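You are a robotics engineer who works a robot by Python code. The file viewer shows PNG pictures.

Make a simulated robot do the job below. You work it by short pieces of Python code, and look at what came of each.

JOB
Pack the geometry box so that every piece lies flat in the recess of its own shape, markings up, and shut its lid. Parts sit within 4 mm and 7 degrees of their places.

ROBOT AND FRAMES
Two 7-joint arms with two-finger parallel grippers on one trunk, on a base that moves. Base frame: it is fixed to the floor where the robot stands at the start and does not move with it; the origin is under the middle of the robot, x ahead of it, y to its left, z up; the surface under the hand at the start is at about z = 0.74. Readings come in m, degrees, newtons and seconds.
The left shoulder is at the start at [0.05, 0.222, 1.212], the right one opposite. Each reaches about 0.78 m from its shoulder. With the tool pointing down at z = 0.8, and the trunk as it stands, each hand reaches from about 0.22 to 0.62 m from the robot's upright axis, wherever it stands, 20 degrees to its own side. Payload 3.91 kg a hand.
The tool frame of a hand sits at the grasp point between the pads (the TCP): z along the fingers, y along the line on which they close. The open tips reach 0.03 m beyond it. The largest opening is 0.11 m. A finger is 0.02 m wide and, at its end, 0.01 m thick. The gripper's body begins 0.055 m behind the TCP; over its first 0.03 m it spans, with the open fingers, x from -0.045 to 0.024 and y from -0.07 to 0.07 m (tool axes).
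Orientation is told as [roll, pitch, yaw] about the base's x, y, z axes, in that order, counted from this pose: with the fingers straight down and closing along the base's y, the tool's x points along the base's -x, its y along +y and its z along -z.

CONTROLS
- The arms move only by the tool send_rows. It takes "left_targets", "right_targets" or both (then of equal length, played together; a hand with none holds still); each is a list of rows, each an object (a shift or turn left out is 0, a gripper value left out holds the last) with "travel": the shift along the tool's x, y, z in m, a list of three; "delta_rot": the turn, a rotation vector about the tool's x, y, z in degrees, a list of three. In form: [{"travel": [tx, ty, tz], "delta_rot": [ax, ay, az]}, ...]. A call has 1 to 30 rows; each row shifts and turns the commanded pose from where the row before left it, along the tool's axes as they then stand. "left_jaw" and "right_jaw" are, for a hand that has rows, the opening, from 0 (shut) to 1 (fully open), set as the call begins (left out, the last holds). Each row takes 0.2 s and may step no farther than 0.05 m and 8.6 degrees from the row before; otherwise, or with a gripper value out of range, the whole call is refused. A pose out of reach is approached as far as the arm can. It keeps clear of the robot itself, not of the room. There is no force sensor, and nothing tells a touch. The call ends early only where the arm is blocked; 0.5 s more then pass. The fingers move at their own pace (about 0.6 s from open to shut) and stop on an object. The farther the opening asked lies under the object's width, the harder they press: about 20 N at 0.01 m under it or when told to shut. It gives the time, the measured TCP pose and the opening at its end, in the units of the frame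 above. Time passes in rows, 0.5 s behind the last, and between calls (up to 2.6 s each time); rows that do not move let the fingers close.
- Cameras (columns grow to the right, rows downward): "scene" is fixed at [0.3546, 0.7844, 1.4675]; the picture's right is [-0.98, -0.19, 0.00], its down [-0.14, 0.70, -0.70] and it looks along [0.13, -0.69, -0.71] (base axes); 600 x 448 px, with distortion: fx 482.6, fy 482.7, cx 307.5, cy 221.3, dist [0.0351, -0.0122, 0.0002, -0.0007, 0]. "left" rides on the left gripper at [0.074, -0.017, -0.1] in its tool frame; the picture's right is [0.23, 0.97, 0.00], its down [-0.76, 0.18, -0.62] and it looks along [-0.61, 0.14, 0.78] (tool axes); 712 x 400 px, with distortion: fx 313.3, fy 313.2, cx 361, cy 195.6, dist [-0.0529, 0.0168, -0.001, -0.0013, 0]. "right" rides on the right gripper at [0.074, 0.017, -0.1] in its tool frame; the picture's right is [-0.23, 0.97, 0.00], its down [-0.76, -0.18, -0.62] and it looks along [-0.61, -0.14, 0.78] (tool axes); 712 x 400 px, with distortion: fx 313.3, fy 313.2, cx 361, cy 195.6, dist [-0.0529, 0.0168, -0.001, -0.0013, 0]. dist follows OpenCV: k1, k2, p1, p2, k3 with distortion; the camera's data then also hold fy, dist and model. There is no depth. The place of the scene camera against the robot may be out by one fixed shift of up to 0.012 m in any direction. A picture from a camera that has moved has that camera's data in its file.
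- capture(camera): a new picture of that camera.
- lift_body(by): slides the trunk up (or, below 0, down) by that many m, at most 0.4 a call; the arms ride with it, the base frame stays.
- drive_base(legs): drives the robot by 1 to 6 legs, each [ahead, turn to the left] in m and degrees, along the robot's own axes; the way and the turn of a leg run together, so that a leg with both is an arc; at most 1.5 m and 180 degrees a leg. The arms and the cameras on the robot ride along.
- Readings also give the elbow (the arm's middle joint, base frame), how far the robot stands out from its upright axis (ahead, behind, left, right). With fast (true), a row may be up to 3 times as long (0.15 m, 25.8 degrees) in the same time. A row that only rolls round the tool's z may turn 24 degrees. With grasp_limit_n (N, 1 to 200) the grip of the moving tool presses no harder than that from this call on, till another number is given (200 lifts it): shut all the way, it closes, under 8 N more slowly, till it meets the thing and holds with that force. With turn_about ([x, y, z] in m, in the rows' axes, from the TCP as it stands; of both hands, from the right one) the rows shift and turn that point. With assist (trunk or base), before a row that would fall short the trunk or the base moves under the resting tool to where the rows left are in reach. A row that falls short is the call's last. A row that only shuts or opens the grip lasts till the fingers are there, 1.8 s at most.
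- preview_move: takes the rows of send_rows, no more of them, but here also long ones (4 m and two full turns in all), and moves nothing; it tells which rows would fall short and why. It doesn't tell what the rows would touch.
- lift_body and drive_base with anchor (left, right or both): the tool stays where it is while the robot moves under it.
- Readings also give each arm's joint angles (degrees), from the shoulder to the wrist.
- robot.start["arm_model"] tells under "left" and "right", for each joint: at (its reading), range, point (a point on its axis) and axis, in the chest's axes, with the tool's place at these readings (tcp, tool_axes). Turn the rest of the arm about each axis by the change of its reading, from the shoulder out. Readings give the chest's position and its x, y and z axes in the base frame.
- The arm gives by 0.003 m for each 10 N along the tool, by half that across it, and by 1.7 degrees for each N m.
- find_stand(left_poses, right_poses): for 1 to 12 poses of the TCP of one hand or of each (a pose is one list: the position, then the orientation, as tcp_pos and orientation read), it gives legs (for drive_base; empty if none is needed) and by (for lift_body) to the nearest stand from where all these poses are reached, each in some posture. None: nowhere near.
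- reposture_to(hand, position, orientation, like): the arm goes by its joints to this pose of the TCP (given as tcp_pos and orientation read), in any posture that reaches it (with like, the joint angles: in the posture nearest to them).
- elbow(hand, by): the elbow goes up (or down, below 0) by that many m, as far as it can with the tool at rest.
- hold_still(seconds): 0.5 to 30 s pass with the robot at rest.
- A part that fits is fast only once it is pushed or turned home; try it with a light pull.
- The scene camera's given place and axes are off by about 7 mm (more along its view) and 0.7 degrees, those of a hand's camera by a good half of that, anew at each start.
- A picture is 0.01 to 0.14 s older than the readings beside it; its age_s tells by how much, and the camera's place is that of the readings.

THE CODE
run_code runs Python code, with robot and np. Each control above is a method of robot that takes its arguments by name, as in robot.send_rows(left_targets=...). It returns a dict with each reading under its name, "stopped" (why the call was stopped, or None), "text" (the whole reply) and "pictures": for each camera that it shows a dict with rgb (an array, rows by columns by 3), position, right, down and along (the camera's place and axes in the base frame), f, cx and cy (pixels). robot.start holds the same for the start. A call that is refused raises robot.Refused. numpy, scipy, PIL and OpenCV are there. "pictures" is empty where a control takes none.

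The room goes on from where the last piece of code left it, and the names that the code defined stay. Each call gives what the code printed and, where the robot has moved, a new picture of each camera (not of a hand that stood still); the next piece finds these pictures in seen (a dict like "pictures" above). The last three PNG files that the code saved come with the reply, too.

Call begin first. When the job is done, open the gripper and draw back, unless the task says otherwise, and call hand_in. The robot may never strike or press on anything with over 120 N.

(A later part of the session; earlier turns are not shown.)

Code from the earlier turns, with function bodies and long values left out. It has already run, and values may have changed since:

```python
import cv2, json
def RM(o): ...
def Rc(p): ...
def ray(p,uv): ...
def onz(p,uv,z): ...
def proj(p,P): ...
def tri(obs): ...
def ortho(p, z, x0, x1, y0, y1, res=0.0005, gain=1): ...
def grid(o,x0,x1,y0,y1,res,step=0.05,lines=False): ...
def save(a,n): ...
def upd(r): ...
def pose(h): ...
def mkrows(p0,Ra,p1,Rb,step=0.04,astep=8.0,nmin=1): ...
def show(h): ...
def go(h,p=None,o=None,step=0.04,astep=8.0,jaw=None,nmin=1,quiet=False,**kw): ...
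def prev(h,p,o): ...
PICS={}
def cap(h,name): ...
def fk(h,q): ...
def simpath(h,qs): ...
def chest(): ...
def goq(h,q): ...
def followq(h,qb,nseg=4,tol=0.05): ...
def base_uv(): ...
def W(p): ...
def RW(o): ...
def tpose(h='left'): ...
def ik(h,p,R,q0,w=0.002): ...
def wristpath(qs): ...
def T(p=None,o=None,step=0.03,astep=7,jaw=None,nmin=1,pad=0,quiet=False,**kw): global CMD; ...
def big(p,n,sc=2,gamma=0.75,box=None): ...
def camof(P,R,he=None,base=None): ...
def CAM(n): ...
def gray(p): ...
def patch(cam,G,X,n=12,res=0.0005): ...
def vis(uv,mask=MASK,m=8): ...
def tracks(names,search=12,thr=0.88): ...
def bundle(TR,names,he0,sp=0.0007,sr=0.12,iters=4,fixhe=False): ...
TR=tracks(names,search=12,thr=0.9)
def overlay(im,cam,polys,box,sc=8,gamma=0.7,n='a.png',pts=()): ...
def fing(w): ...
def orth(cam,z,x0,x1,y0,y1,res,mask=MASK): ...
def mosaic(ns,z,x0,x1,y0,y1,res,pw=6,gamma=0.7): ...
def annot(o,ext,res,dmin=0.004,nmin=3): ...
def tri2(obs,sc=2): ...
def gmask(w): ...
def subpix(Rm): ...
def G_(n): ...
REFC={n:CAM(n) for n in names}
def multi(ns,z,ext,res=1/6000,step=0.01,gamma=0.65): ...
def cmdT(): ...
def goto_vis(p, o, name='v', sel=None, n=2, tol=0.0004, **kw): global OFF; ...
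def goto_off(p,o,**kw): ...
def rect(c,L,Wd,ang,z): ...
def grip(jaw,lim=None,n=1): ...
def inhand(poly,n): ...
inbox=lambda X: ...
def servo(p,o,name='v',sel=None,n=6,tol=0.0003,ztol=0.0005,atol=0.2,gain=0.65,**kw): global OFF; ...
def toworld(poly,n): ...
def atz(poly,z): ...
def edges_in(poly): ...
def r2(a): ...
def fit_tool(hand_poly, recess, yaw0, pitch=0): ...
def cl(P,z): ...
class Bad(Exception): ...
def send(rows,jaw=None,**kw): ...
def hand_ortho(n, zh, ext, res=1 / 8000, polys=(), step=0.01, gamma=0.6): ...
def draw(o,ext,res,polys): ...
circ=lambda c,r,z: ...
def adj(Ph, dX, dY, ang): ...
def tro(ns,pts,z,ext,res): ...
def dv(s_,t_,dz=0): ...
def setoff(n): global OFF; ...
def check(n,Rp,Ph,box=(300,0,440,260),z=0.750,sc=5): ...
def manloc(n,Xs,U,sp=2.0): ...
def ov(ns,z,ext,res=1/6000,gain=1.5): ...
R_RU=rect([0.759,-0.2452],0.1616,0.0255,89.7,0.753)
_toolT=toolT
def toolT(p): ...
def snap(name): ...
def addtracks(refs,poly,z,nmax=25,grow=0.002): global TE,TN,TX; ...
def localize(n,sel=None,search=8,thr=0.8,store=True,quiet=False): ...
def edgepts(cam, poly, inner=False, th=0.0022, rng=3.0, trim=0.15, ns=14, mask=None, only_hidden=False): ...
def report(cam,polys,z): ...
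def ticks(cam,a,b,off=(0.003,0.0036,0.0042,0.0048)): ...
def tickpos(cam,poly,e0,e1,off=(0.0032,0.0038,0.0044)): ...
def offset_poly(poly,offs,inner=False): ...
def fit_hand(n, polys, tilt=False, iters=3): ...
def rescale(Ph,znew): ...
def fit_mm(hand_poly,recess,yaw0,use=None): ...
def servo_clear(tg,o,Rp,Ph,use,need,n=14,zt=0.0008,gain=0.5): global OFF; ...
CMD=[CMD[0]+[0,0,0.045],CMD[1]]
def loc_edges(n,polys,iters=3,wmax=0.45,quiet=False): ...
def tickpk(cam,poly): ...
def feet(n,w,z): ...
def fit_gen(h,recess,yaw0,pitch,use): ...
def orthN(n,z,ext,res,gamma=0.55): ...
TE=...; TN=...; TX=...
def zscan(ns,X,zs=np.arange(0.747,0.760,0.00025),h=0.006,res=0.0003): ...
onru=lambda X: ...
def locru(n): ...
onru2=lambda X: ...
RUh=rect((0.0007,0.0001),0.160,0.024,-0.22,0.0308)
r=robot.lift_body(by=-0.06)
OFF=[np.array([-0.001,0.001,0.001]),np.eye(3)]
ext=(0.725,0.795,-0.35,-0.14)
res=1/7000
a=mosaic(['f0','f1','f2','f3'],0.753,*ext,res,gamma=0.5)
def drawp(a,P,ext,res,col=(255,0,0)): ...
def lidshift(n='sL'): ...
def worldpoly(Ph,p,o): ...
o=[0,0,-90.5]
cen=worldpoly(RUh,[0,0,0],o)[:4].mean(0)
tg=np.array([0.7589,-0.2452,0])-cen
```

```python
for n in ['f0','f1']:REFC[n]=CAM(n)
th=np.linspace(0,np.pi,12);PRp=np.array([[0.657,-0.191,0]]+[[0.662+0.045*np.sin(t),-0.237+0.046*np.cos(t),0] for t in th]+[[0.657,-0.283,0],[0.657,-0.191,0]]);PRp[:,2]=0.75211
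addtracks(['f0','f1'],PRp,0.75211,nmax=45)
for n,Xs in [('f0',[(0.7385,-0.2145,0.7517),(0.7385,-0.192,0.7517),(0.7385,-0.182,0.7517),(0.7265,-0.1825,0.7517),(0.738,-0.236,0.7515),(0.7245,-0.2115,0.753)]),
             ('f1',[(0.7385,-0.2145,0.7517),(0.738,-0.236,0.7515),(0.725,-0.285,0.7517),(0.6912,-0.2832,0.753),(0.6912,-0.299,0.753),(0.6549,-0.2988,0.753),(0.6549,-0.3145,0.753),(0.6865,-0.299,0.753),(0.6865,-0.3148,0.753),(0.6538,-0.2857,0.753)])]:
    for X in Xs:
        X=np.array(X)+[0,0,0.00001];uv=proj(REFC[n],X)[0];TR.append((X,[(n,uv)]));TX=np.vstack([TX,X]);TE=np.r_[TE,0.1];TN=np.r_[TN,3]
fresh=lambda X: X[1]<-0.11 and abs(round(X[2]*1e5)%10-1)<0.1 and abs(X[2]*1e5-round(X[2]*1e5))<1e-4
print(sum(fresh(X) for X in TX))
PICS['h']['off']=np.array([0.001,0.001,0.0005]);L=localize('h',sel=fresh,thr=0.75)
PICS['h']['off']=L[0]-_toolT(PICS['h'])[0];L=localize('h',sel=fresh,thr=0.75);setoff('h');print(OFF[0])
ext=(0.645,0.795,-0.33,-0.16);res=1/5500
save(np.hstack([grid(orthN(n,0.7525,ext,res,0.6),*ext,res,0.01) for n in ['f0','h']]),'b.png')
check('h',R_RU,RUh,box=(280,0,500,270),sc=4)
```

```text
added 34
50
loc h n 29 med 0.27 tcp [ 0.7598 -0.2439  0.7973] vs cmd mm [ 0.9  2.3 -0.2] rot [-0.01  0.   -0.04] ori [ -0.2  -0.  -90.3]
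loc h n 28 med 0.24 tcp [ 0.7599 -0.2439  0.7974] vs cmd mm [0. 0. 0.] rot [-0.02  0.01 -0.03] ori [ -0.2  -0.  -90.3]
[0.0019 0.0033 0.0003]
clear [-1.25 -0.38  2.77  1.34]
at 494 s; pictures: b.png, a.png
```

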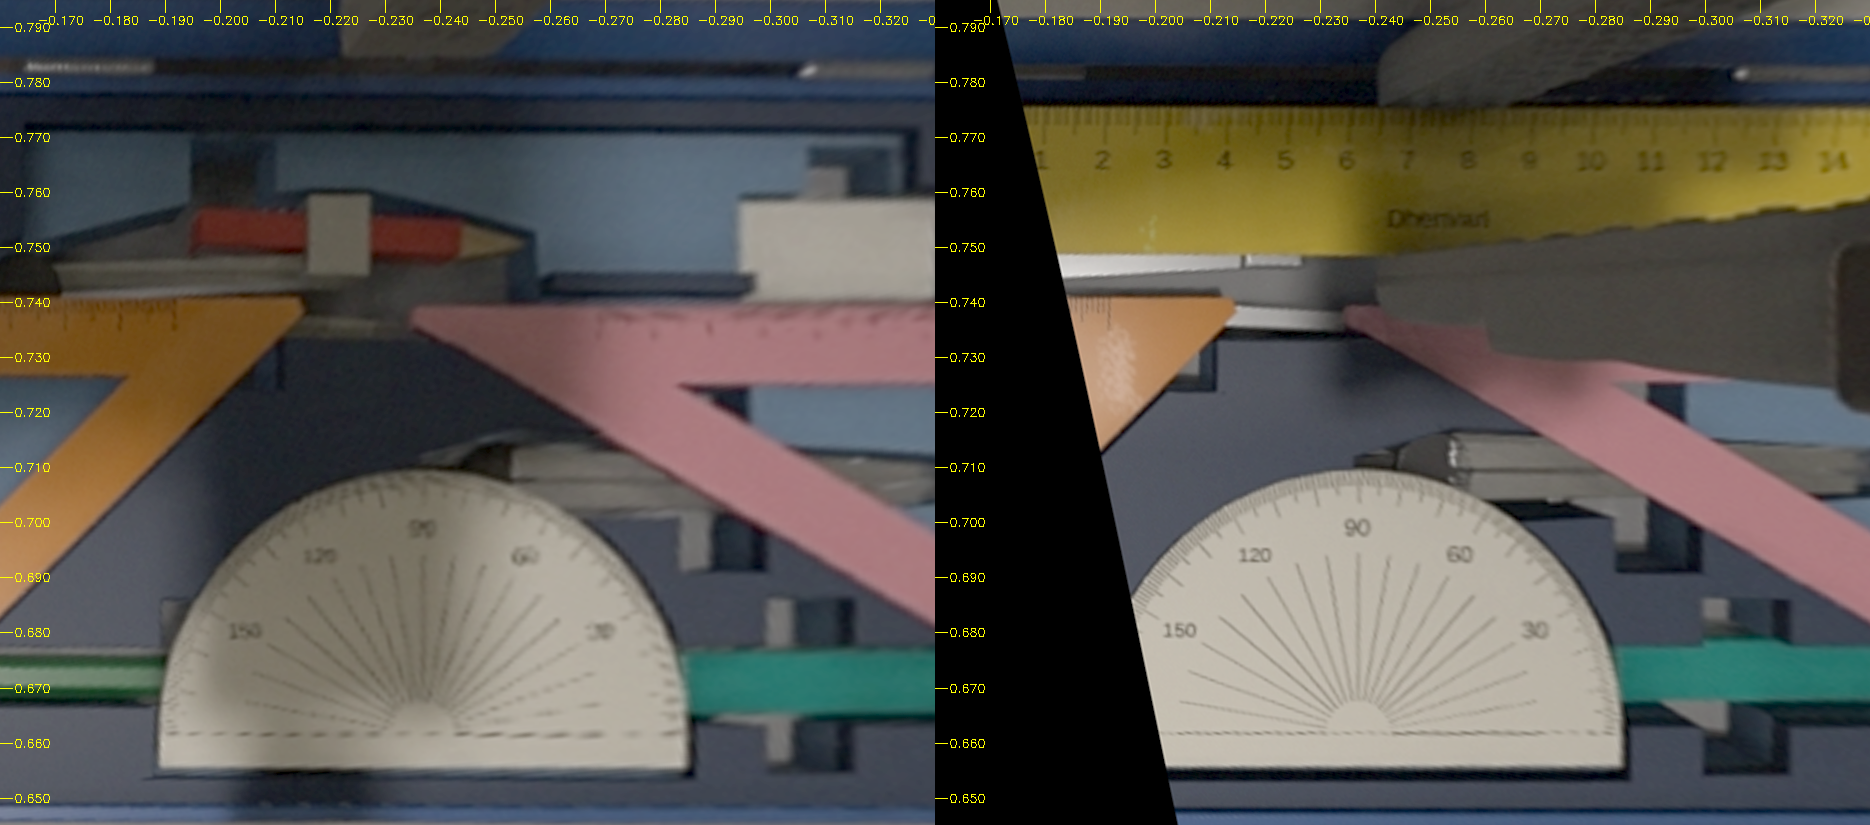

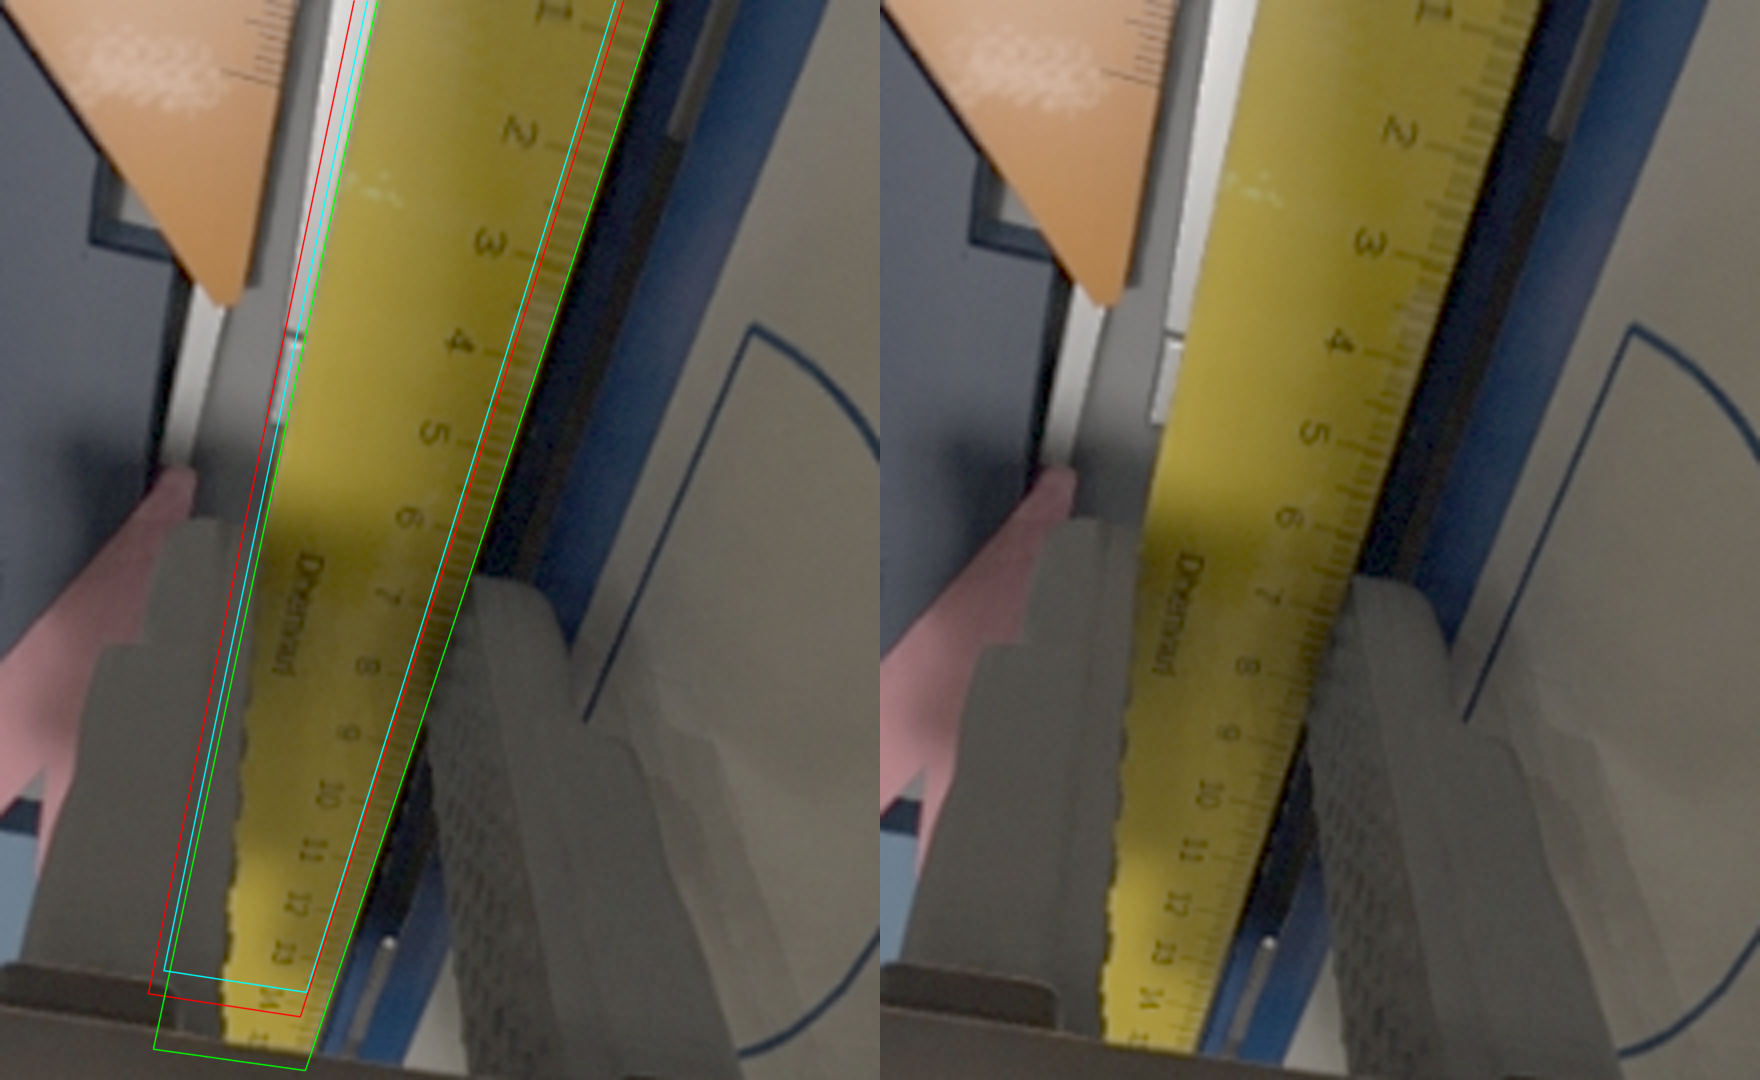

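```python
inbox_old=inbox;inbox=fresh
goto_off([0.7588,-0.2459,0.7935],o,step=0.003,pad=2);snap('r0');localize('r0',sel=fresh);setoff('r0')
ok=servo_clear([0.7588,-0.2459,0.7908],o,R_RU,RUh,[0,1,2,3],0.5,n=16,zt=0.0006,gain=0.35);print(ok)
L=localize('r0',sel=fresh);lidshift()
check('r0',R_RU,RUh,box=(280,0,500,270),sc=4);print(toworld(RUh,'r0'))
save(np.hstack([grid(orthN(n,0.7525,ext,res,0.6),*ext,res,0.01) for n in ['f1','r0']]),'b.png')
```

```text
T [ 0.7592 -0.2463  0.7941] [ -0.2  -0.  -90.3] err [2.3 2.9 0.9] [0.06 0.21 0.52] w 0.0232 j [66, 47, -83, 67, 79, -74, -16]
loc r0 n 27 med 0.30 tcp [ 0.7588 -0.2464  0.7943] vs cmd mm [ 0.  -0.5  0.8] rot [-0.02  0.01 -0.03] ori [ -0.2  -0.  -90.3]
   miss mm [-0.16  0.48  0.36] deg [-0.21 -0.28 -0.4 ] clear [0.36 0.33 1.08 0.12] w 0.0232
   miss mm [-0.27 -0.28  0.31] deg [-0.21 -0.29 -0.4 ] clear [1.11 0.41 0.33 0.02] w 0.0232
   miss mm [0.41 0.54 0.49] deg [-0.    0.21  0.09] clear [0.23 0.4  1.32 0.79] w 0.0232
   miss mm [ 0.06 -0.53  0.27] deg [-0.01  0.21  0.08] clear [1.32 0.75 0.24 0.47] w 0.0232
   miss mm [ 0.19 -0.33  0.51] deg [-0.01  0.21  0.11] clear [1.11 0.59 0.44 0.56] w 0.0232
   miss mm [-0.19 -0.32  0.27] deg [-0.12 -0.29 -0.35] clear [1.12 0.41 0.34 0.17] w 0.0232
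   miss mm [-0.09 -0.19  0.34] deg [-0.12 -0.29 -0.33] clear [0.99 0.35 0.49 0.3 ] w 0.0232
   miss mm [ 0.08 -0.06 -0.67] deg [ 0.3  -0.01 -0.04] clear [0.7  0.73 0.9  0.71] w 0.0232
   miss mm [-0.06 -0.25 -0.14] deg [ 0.28  0.01 -0.04] clear [0.9  0.88 0.69 0.56] w 0.0232
True
loc r0 n 24 med 0.29 tcp [ 0.7587 -0.2462  0.7907] vs cmd mm [-0.1 -0.2  0.3] rot [-0.02  0.02 -0.04] ori [ -0.    0.3 -90.5]
  lid [ 0.27 -0.05  0.83] box [ 0.04 -0.17  0.99]
clear [0.9  0.88 0.69 0.56]
[[ 0.7713 -0.1654  0.7603]
 [ 0.7473 -0.1652  0.7603]
 [ 0.7464 -0.3252  0.7595]
 [ 0.7704 -0.3254  0.7595]
 [ 0.7713 -0.1654  0.7603]]
at 501 s; pictures: scene, left, a.png, b.png
```

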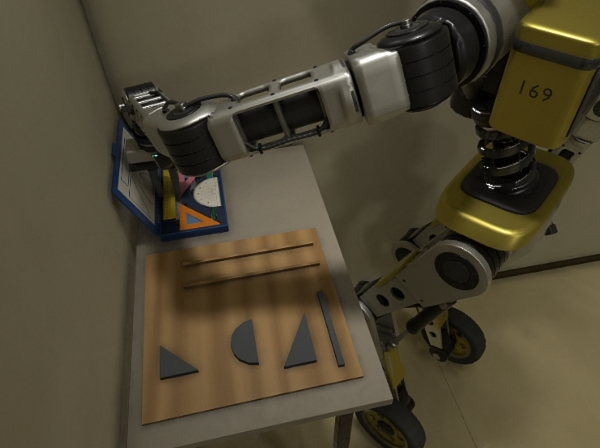

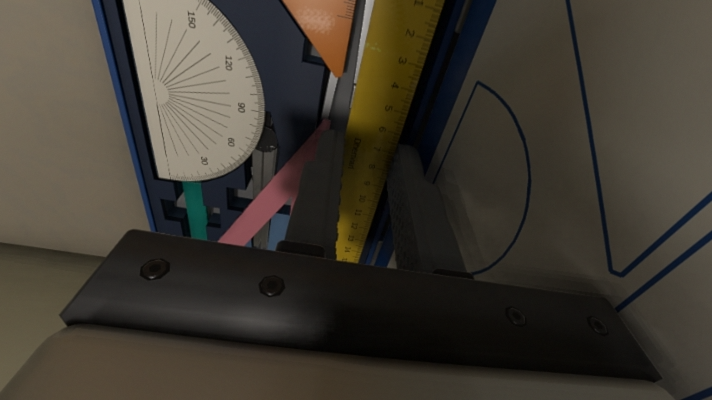

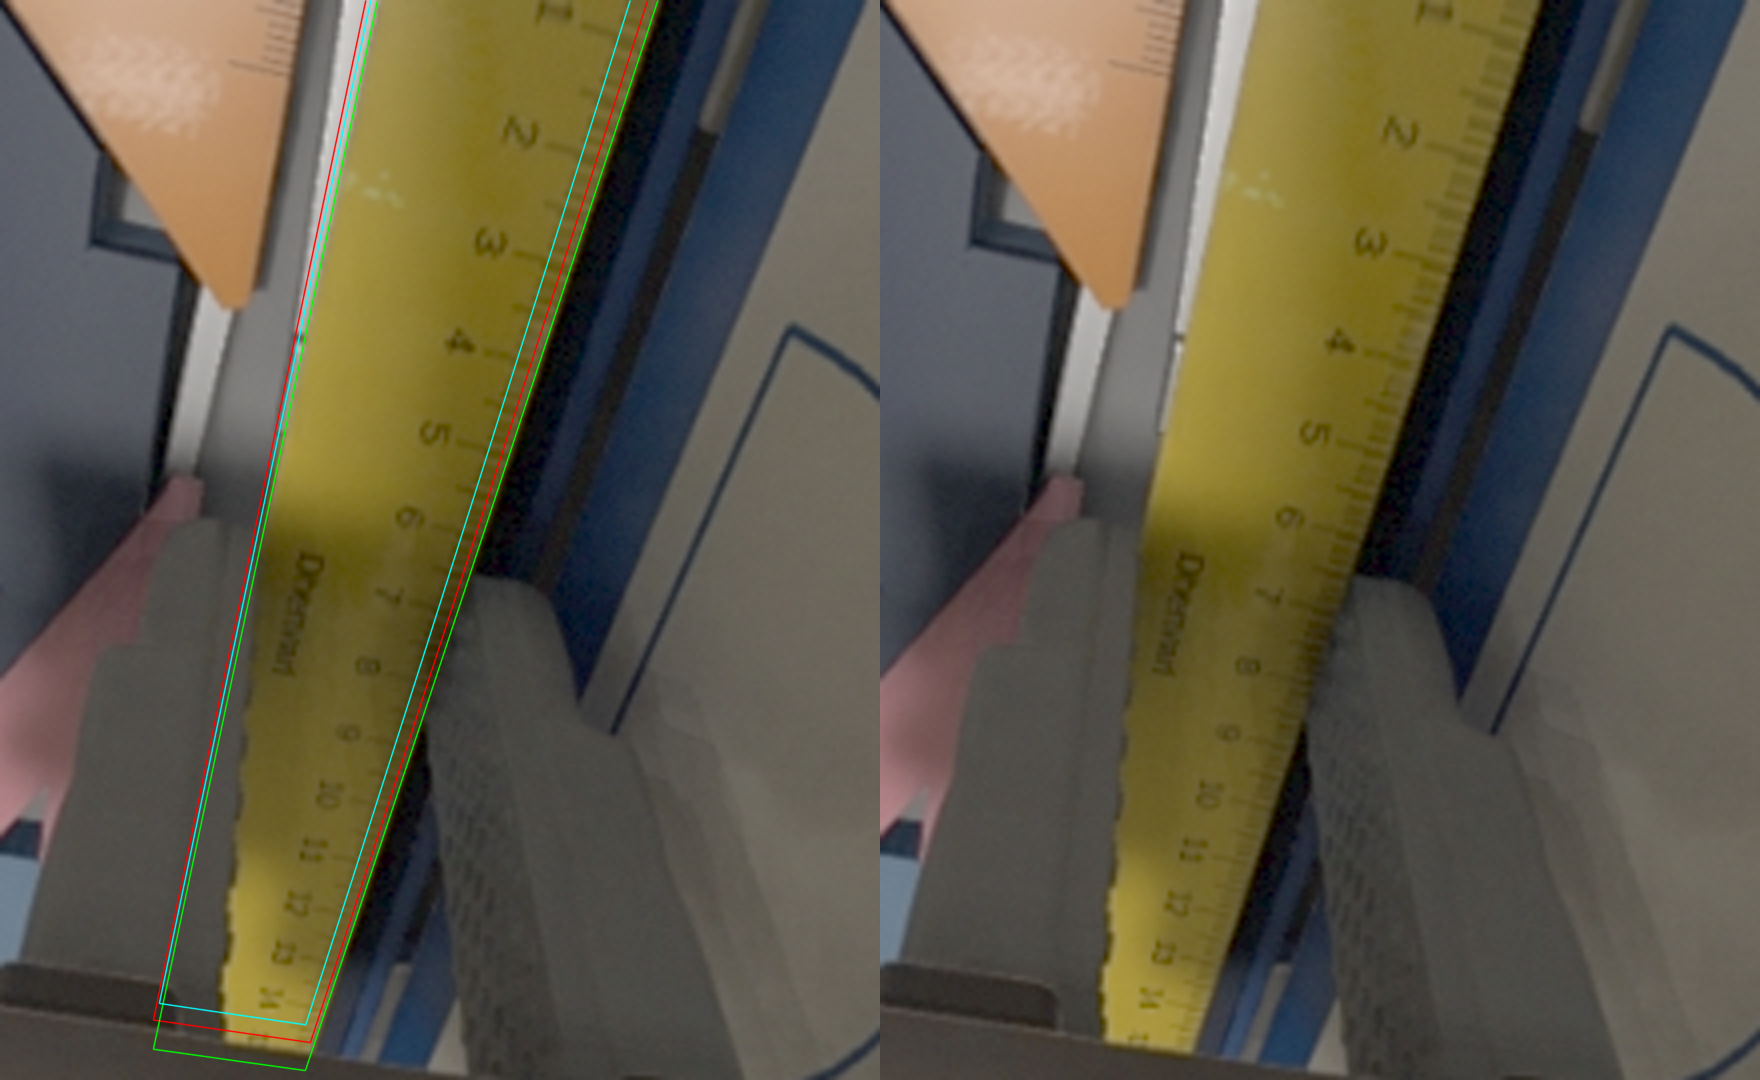

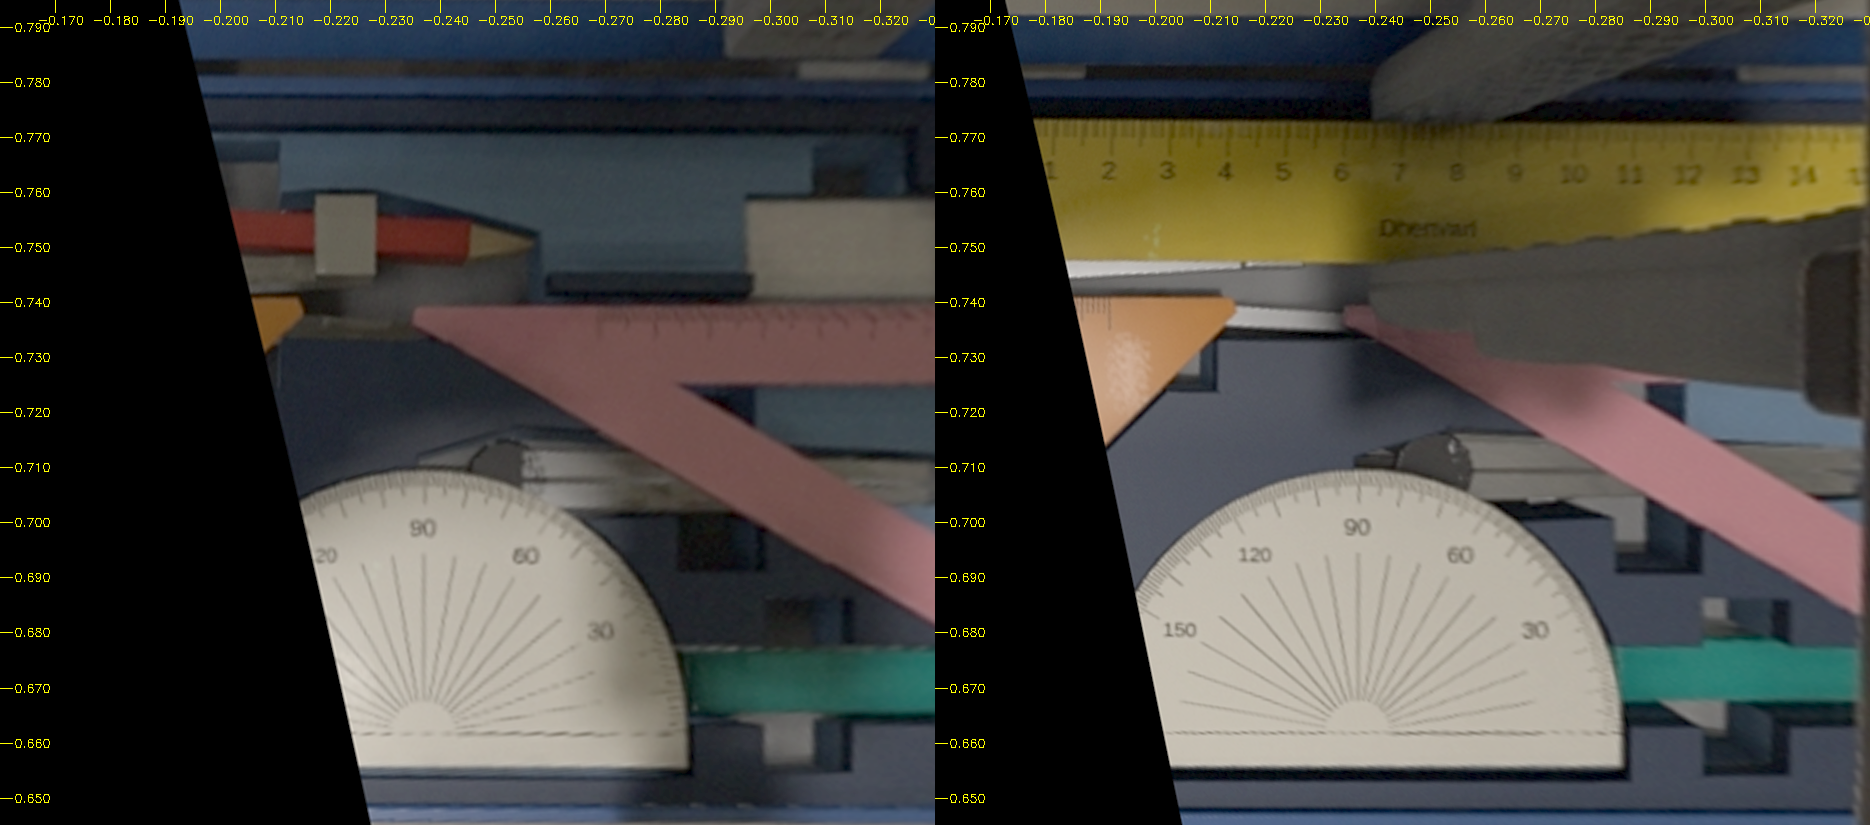

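```python
grip(0.0275/0.11,None,3)
snap('r1');L=localize('r1',sel=fresh);lidshift()
check('r1',R_RU,RUh,box=(280,0,500,270),sc=4,z=0.752)
```

```text
grip w 0.0279 t 501.8
loc r1 n 26 med 0.37 tcp [ 0.7561 -0.2458  0.7907] vs cmd mm [-2.6  0.4  0. ] rot [-0.01  0.02 -0.02] ori [ -0.    0.3 -90.7]
  lid [-0.19 -0.76  0.8 ] box [ 0.13 -1.61  0.99]
clear [ 0.48  3.23  1.04 -2.29]
at 502 s; pictures: scene, left, a.png
```

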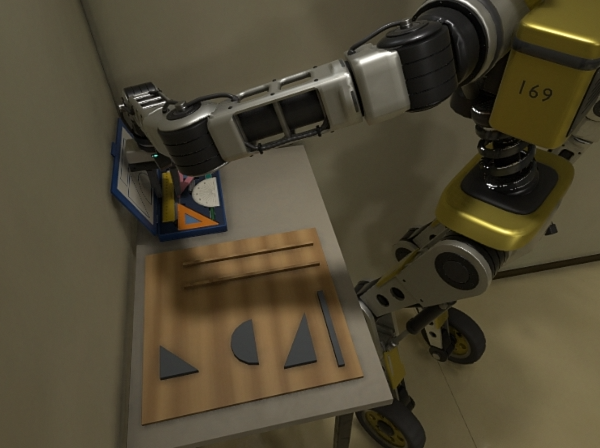

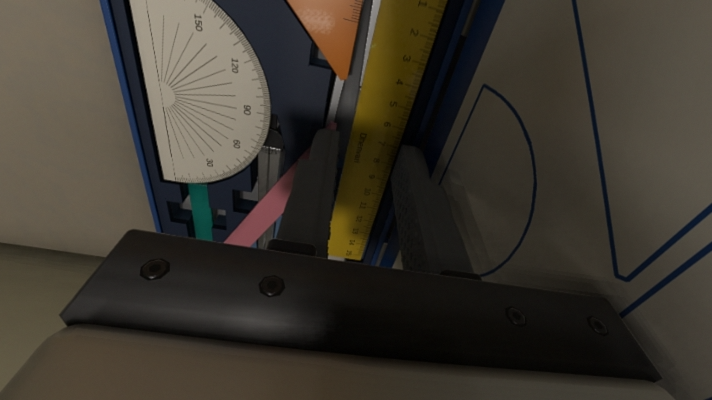

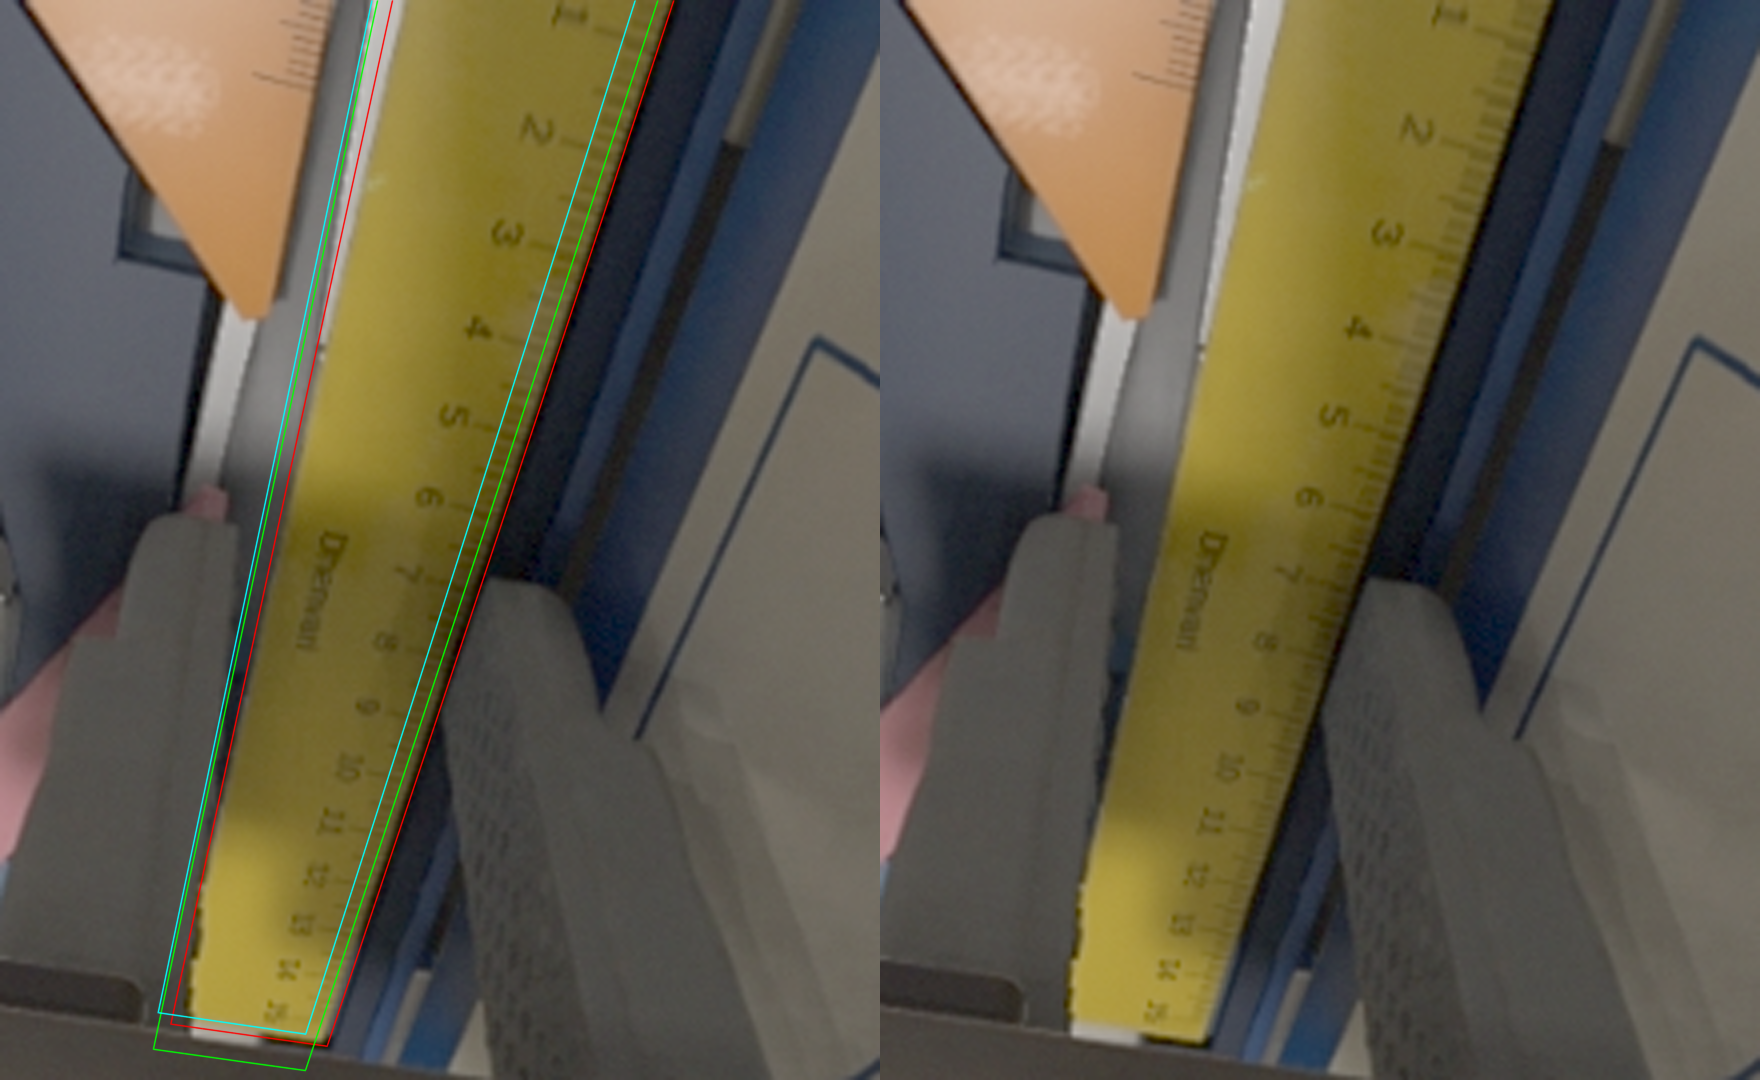

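```python
A=PICS['sL0']['rgb'];B=PICS['sL']['rgb']
f=lambda im:cv2.resize((255*(im[110:260,95:255]/255.)**0.6).astype(np.uint8),None,fx=6,fy=6,interpolation=cv2.INTER_CUBIC)
save(np.hstack([f(A),f(B)]),'a.png')
g=lambda im:cv2.cvtColor(im,cv2.COLOR_RGB2GRAY).astype(np.float32)
for nm,(x0,y0,x1,y1) in dict(rear=(155,225,175,243),front=(212,220,234,238),prot=(195,180,225,210),lidlow=(108,180,130,205),board=(335,360,375,395),pad=(155,340,200,385)).items():
    sp=subpix(cv2.matchTemplate(g(B)[y0-4:y1+4,x0-4:x1+4],g(A)[y0:y1,x0:x1],cv2.TM_CCOEFF_NORMED));print(nm,np.round([sp[0]-4,sp[1]-4,sp[2]],2))
print(tpose(),cmdT()[0])
```

```text
rear [ 0.1  -1.48  0.97]
front [ 0.07 -1.4   0.99]
prot [-0.17 -1.58  0.92]
lidlow [-0.61 -1.02  0.98]
board [-0.01 -0.01  1.  ]
pad [0.   0.02 1.  ]
(array([ 0.7589, -0.2466,  0.7894]), array([  0. ,   0.3, -90.7])) [ 0.7568 -0.2485  0.7891]
at 502 s; pictures: a.png
```

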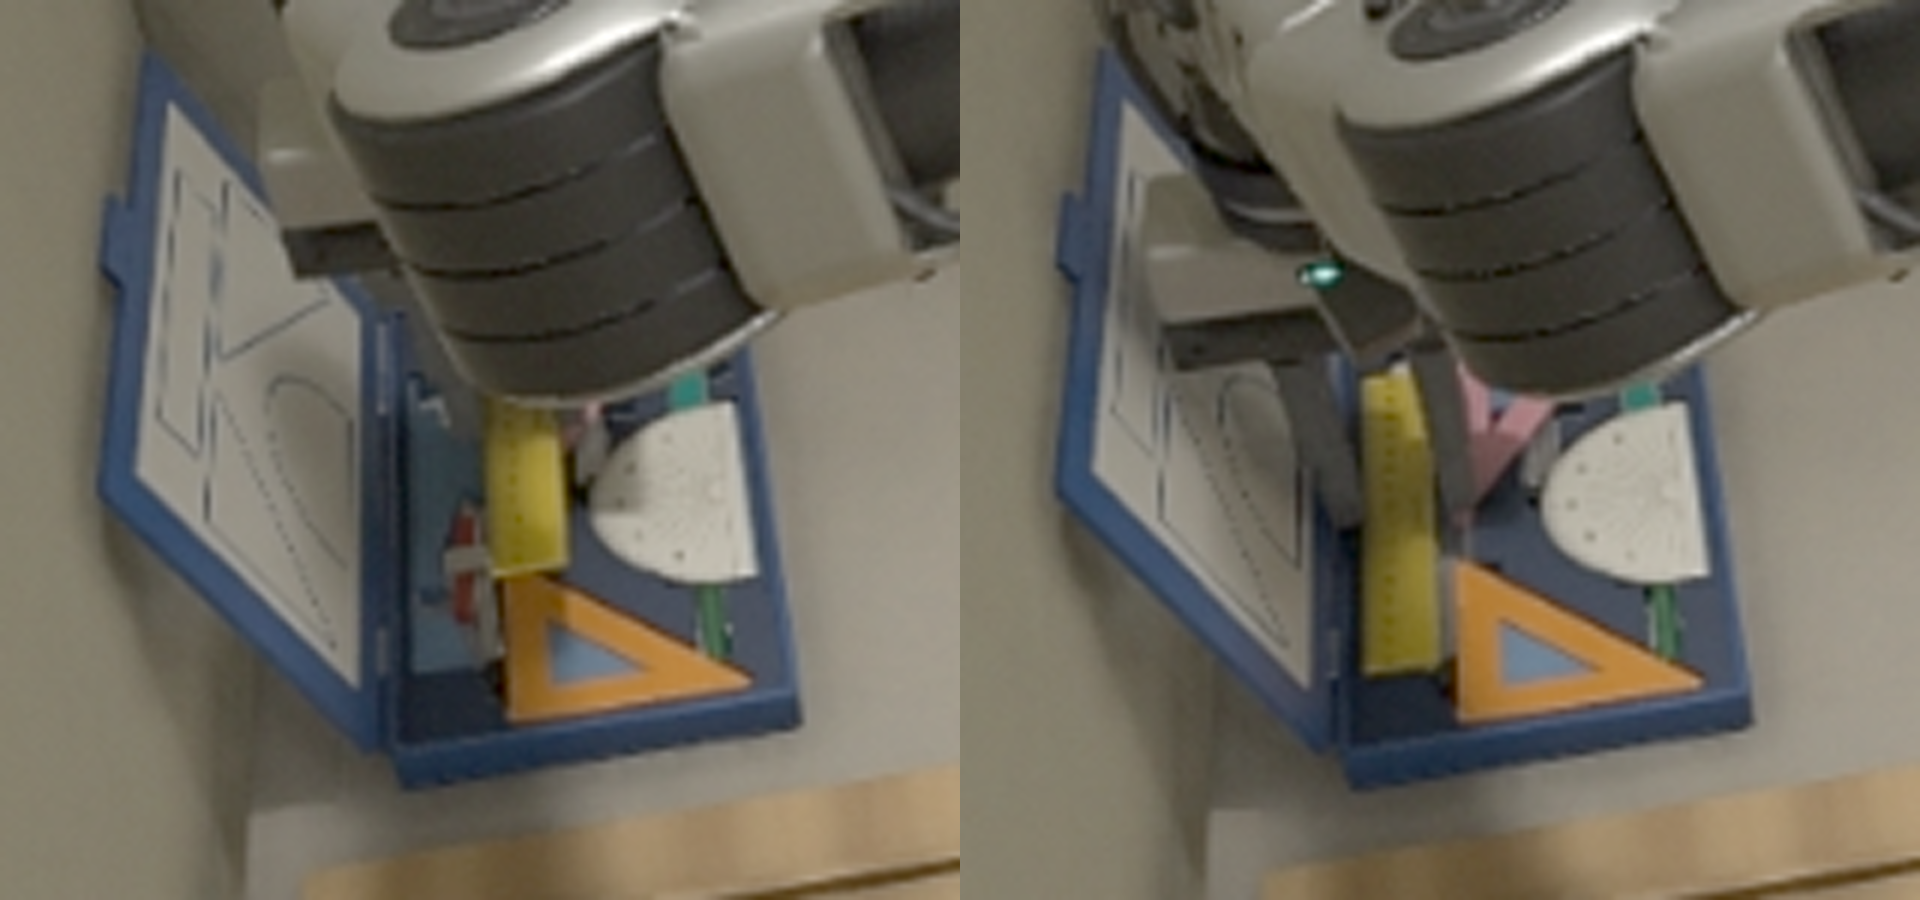

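```python
c=cmdT();T(c[0]+np.array([-0.0005,0,0.004]),c[1],step=0.002,pad=1);lidshift()
c=cmdT();T(c[0]+np.array([-0.008,0,0.02]),c[1],step=0.006);lidshift()
T([0.72,-0.245,0.835],[0,0,-90],step=0.02)
grip(0.09/0.11,30,2)
OFF=[np.array([-0.0015,0.002,0.001]),np.eye(3)]
for n,p,o_ in [('e1',[0.71,-0.275,0.836],[0,0,-90]),('e0',[0.71,-0.185,0.836],[0,0,-90]),('e3',[0.715,-0.19,0.836],[0,0,0]),('e2',[0.715,-0.265,0.836],[0,0,0])]:
    goto_off(p,o_,pad=2,quiet=True);snap(n);L=localize(n,sel=fresh,search=12,thr=0.75)
    PICS[n]['off']=L[0]-_toolT(PICS[n])[0];L=localize(n,sel=fresh,thr=0.75);setoff(n)
lidshift()
ext=(0.64,0.79,-0.375,-0.115);res=1/6000
save(grid(mosaic(['e0','e1','e2','e3'],0.752,*ext,res),*ext,res,0.01),'a.png')
```

```text
T [ 0.759  -0.2468  0.7936] [  0.    0.3 -90.7] err [2.7 1.7 0.5] [ 0.21  0.04 -0.14] w 0.0279 j [66, 46, -83, 68, 78, -74, -16]
  lid [-0.23 -0.77  0.81] box [ 0.13 -1.61  0.99]
T [ 0.7514 -0.2467  0.8133] [  0.    0.5 -90.7] err [3.1 1.8 0.2] [ 0.41  0.03 -0.14] w 0.0279 j [67, 48, -83, 72, 79, -76, -13]
  lid [-0.39 -0.8   0.92] box [ 0.12 -1.63  0.99]
T [ 0.723  -0.2428  0.8369] [  0.2  -0.1 -89.9] err [3.  2.2 1.9] [-0.1 -0.2  0.1] w 0.0279 j [68, 52, -83, 83, 78, -78, -6]
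grip w 0.0898 t 505.7
loc e1 n 24 med 0.26 tcp [ 0.7099 -0.2755  0.8364] vs cmd mm [-0.1 -0.5  0.4] rot [ 0.    0.   -0.01] ori [  0.1   0.  -89.9]
loc e1 n 26 med 0.31 tcp [ 0.7098 -0.2755  0.8364] vs cmd mm [-0.  0.  0.] rot [ 0.01  0.   -0.01] ori [  0.1   0.  -89.9]
loc e0 n 35 med 0.37 tcp [ 0.7095 -0.1837  0.8355] vs cmd mm [-0.5  1.3 -0.5] rot [0.01 0.02 0.02] ori [  0.2  -0.2 -89.9]
loc e0 n 30 med 0.30 tcp [ 0.7095 -0.1837  0.8355] vs cmd mm [0.  0.1 0. ] rot [-0.    0.02  0.03] ori [  0.2  -0.2 -89.9]
loc e3 n 26 med 0.27 tcp [ 0.7158 -0.1906  0.8357] vs cmd mm [ 0.8 -0.6 -0.3] rot [-0.   -0.01  0.02] ori [ 0.1  0.1 -0.2]
loc e3 n 25 med 0.25 tcp [ 0.7157 -0.1906  0.8358] vs cmd mm [-0.  -0.   0.1] rot [0.   0.   0.01] ori [ 0.1  0.1 -0.2]
loc e2 n 29 med 0.33 tcp [ 0.7139 -0.266   0.8357] vs cmd mm [-1.1 -1.  -0.3] rot [-0.  0. -0.] ori [-0.   0.1  0.1]
loc e2 n 28 med 0.33 tcp [ 0.7138 -0.2661  0.8357] vs cmd mm [-0.  -0.   0.1] rot [ 0.   -0.    0.01] ori [0.  0.1 0.1]
  lid [-0.48 -0.78  0.97] box [-0.   -1.16  0.98]
at 512 s; pictures: scene, left, a.png
```

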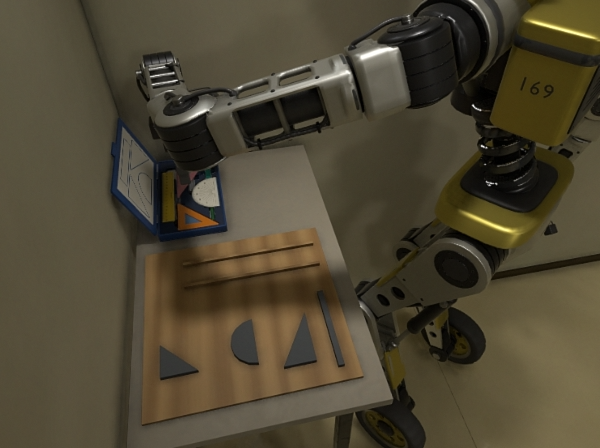

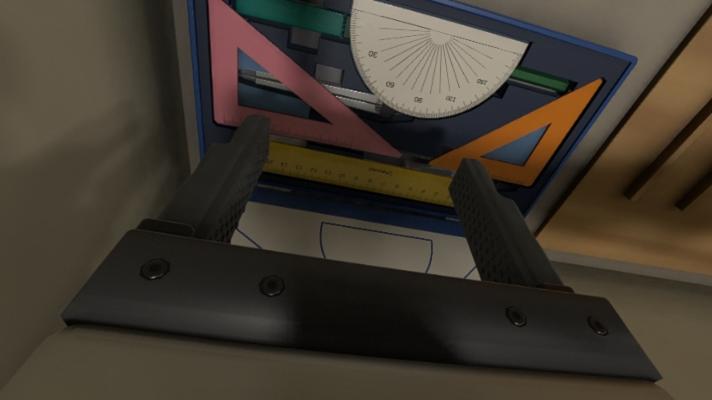

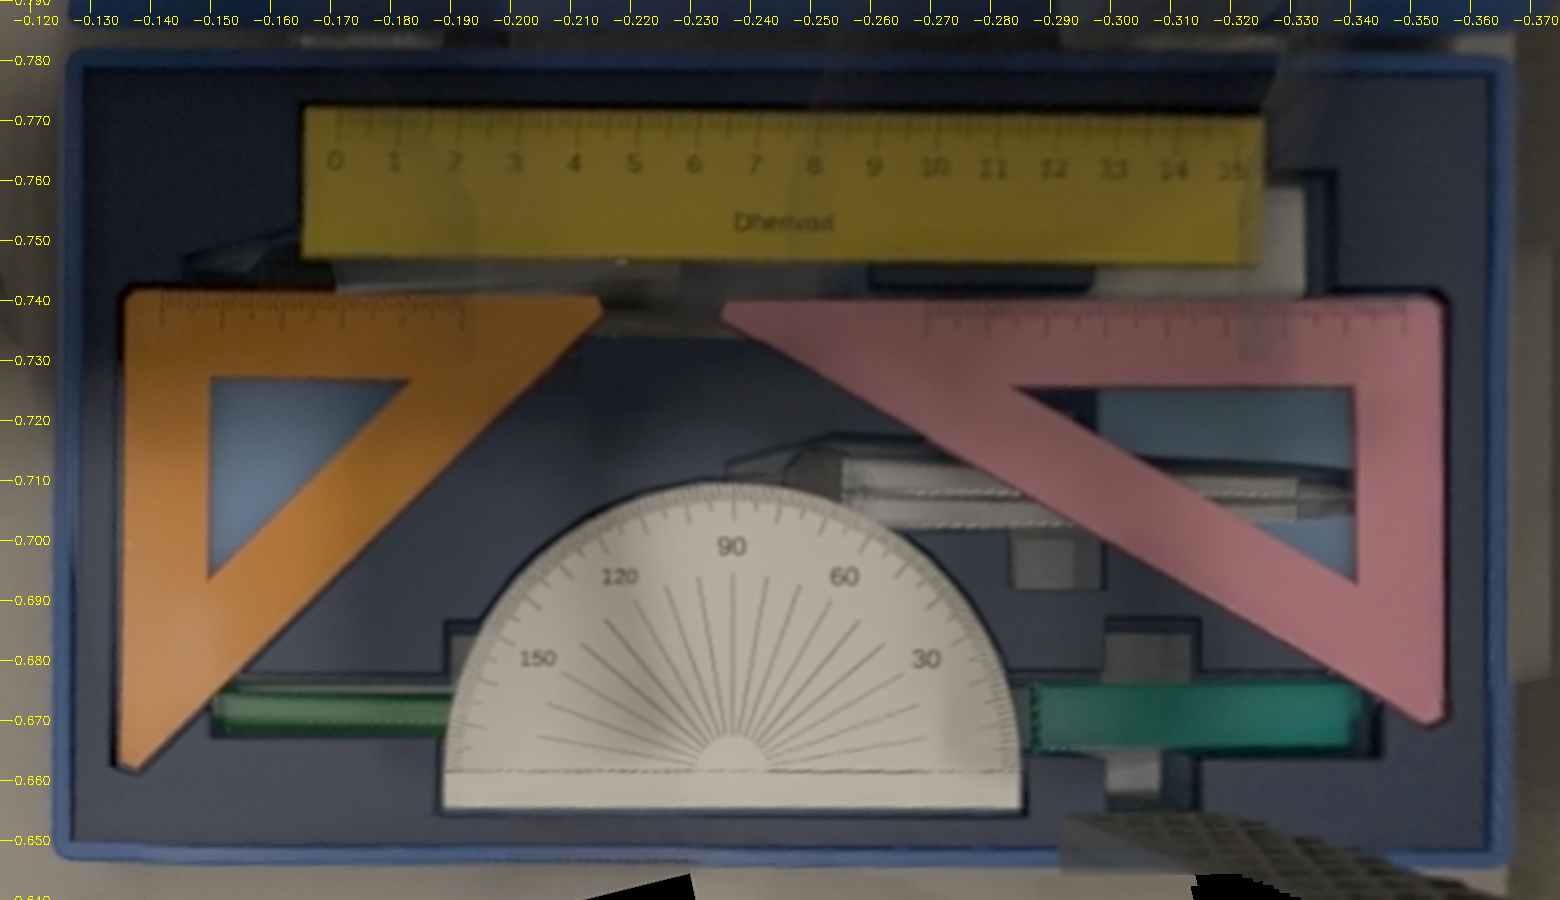

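```python
ns=['e0','e1','e2','e3']
for nm,X in [('ru 0',(0.763,-0.171)),('ru near-left',(0.748,-0.167)),('ru 2',(0.763,-0.191)),('ru 5',(0.763,-0.221)),('ru name',(0.753,-0.245)),('ru 10',(0.762,-0.271)),('ru 13',(0.762,-0.300)),('ru 15',(0.762,-0.320)),('ru near-right',(0.747,-0.323)),
   ('pk tip',(0.738,-0.238)),('pk 90',(0.738,-0.353)),('pk 60',(0.671,-0.353)),('pk in tip',(0.725,-0.286)),('or 90',(0.739,-0.138)),('or r',(0.739,-0.212)),('or f',(0.664,-0.137)),('or in90',(0.726,-0.151)),('pr 90',(0.699,-0.237)),('pr 150',(0.680,-0.204)),('pr 30',(0.680,-0.269))]:
    print(nm,*zscan(ns,X))
ext=(0.735,0.79,-0.345,-0.15);res=1/7000
save(np.vstack([drawp(orthN(n,0.7525,ext,res,0.5),R_RU,ext,res) if False else orthN(n,0.7525,ext,res,0.5) for n in ns]),'a.png')
```

```text
ru 0 (0.7517, 0.97) ['e0', 'e3']
ru near-left (0.7515, 0.98) ['e0', 'e3']
ru 2 (0.7582, 0.88) ['e0', 'e3']
ru 5 (0.7522, 0.9) ['e0', 'e1', 'e2', 'e3']
ru name (0.747, 0.69) ['e0', 'e1', 'e2']
ru 10 (0.7522, 0.89) ['e0', 'e1', 'e2']
ru 13 (0.752, 0.9) ['e1', 'e2']
ru 15 (0.7535, 0.96) ['e1', 'e3']
ru near-right (0.76, 0.94) ['e1', 'e3']
pk tip (0.752, 0.85) ['e0', 'e1', 'e2']
pk 90 (0.752, 0.97) ['e1', 'e3']
pk 60 None ['e1']
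pk in tip (0.7522, 0.98) ['e0', 'e1', 'e2', 'e3']
or 90 (0.7522, 0.99) ['e0', 'e3']
or r (0.7522, 0.84) ['e0', 'e2', 'e3']
or f (0.752, 0.98) ['e2', 'e3']
or in90 (0.7517, 0.87) ['e0', 'e2', 'e3']
pr 90 (0.752, 0.94) ['e0', 'e1', 'e2', 'e3']
pr 150 (0.7517, 0.7) ['e0', 'e2', 'e3']
pr 30 (0.7517, 0.71) ['e0', 'e1', 'e2', 'e3']
at 512 s; pictures: a.png
```

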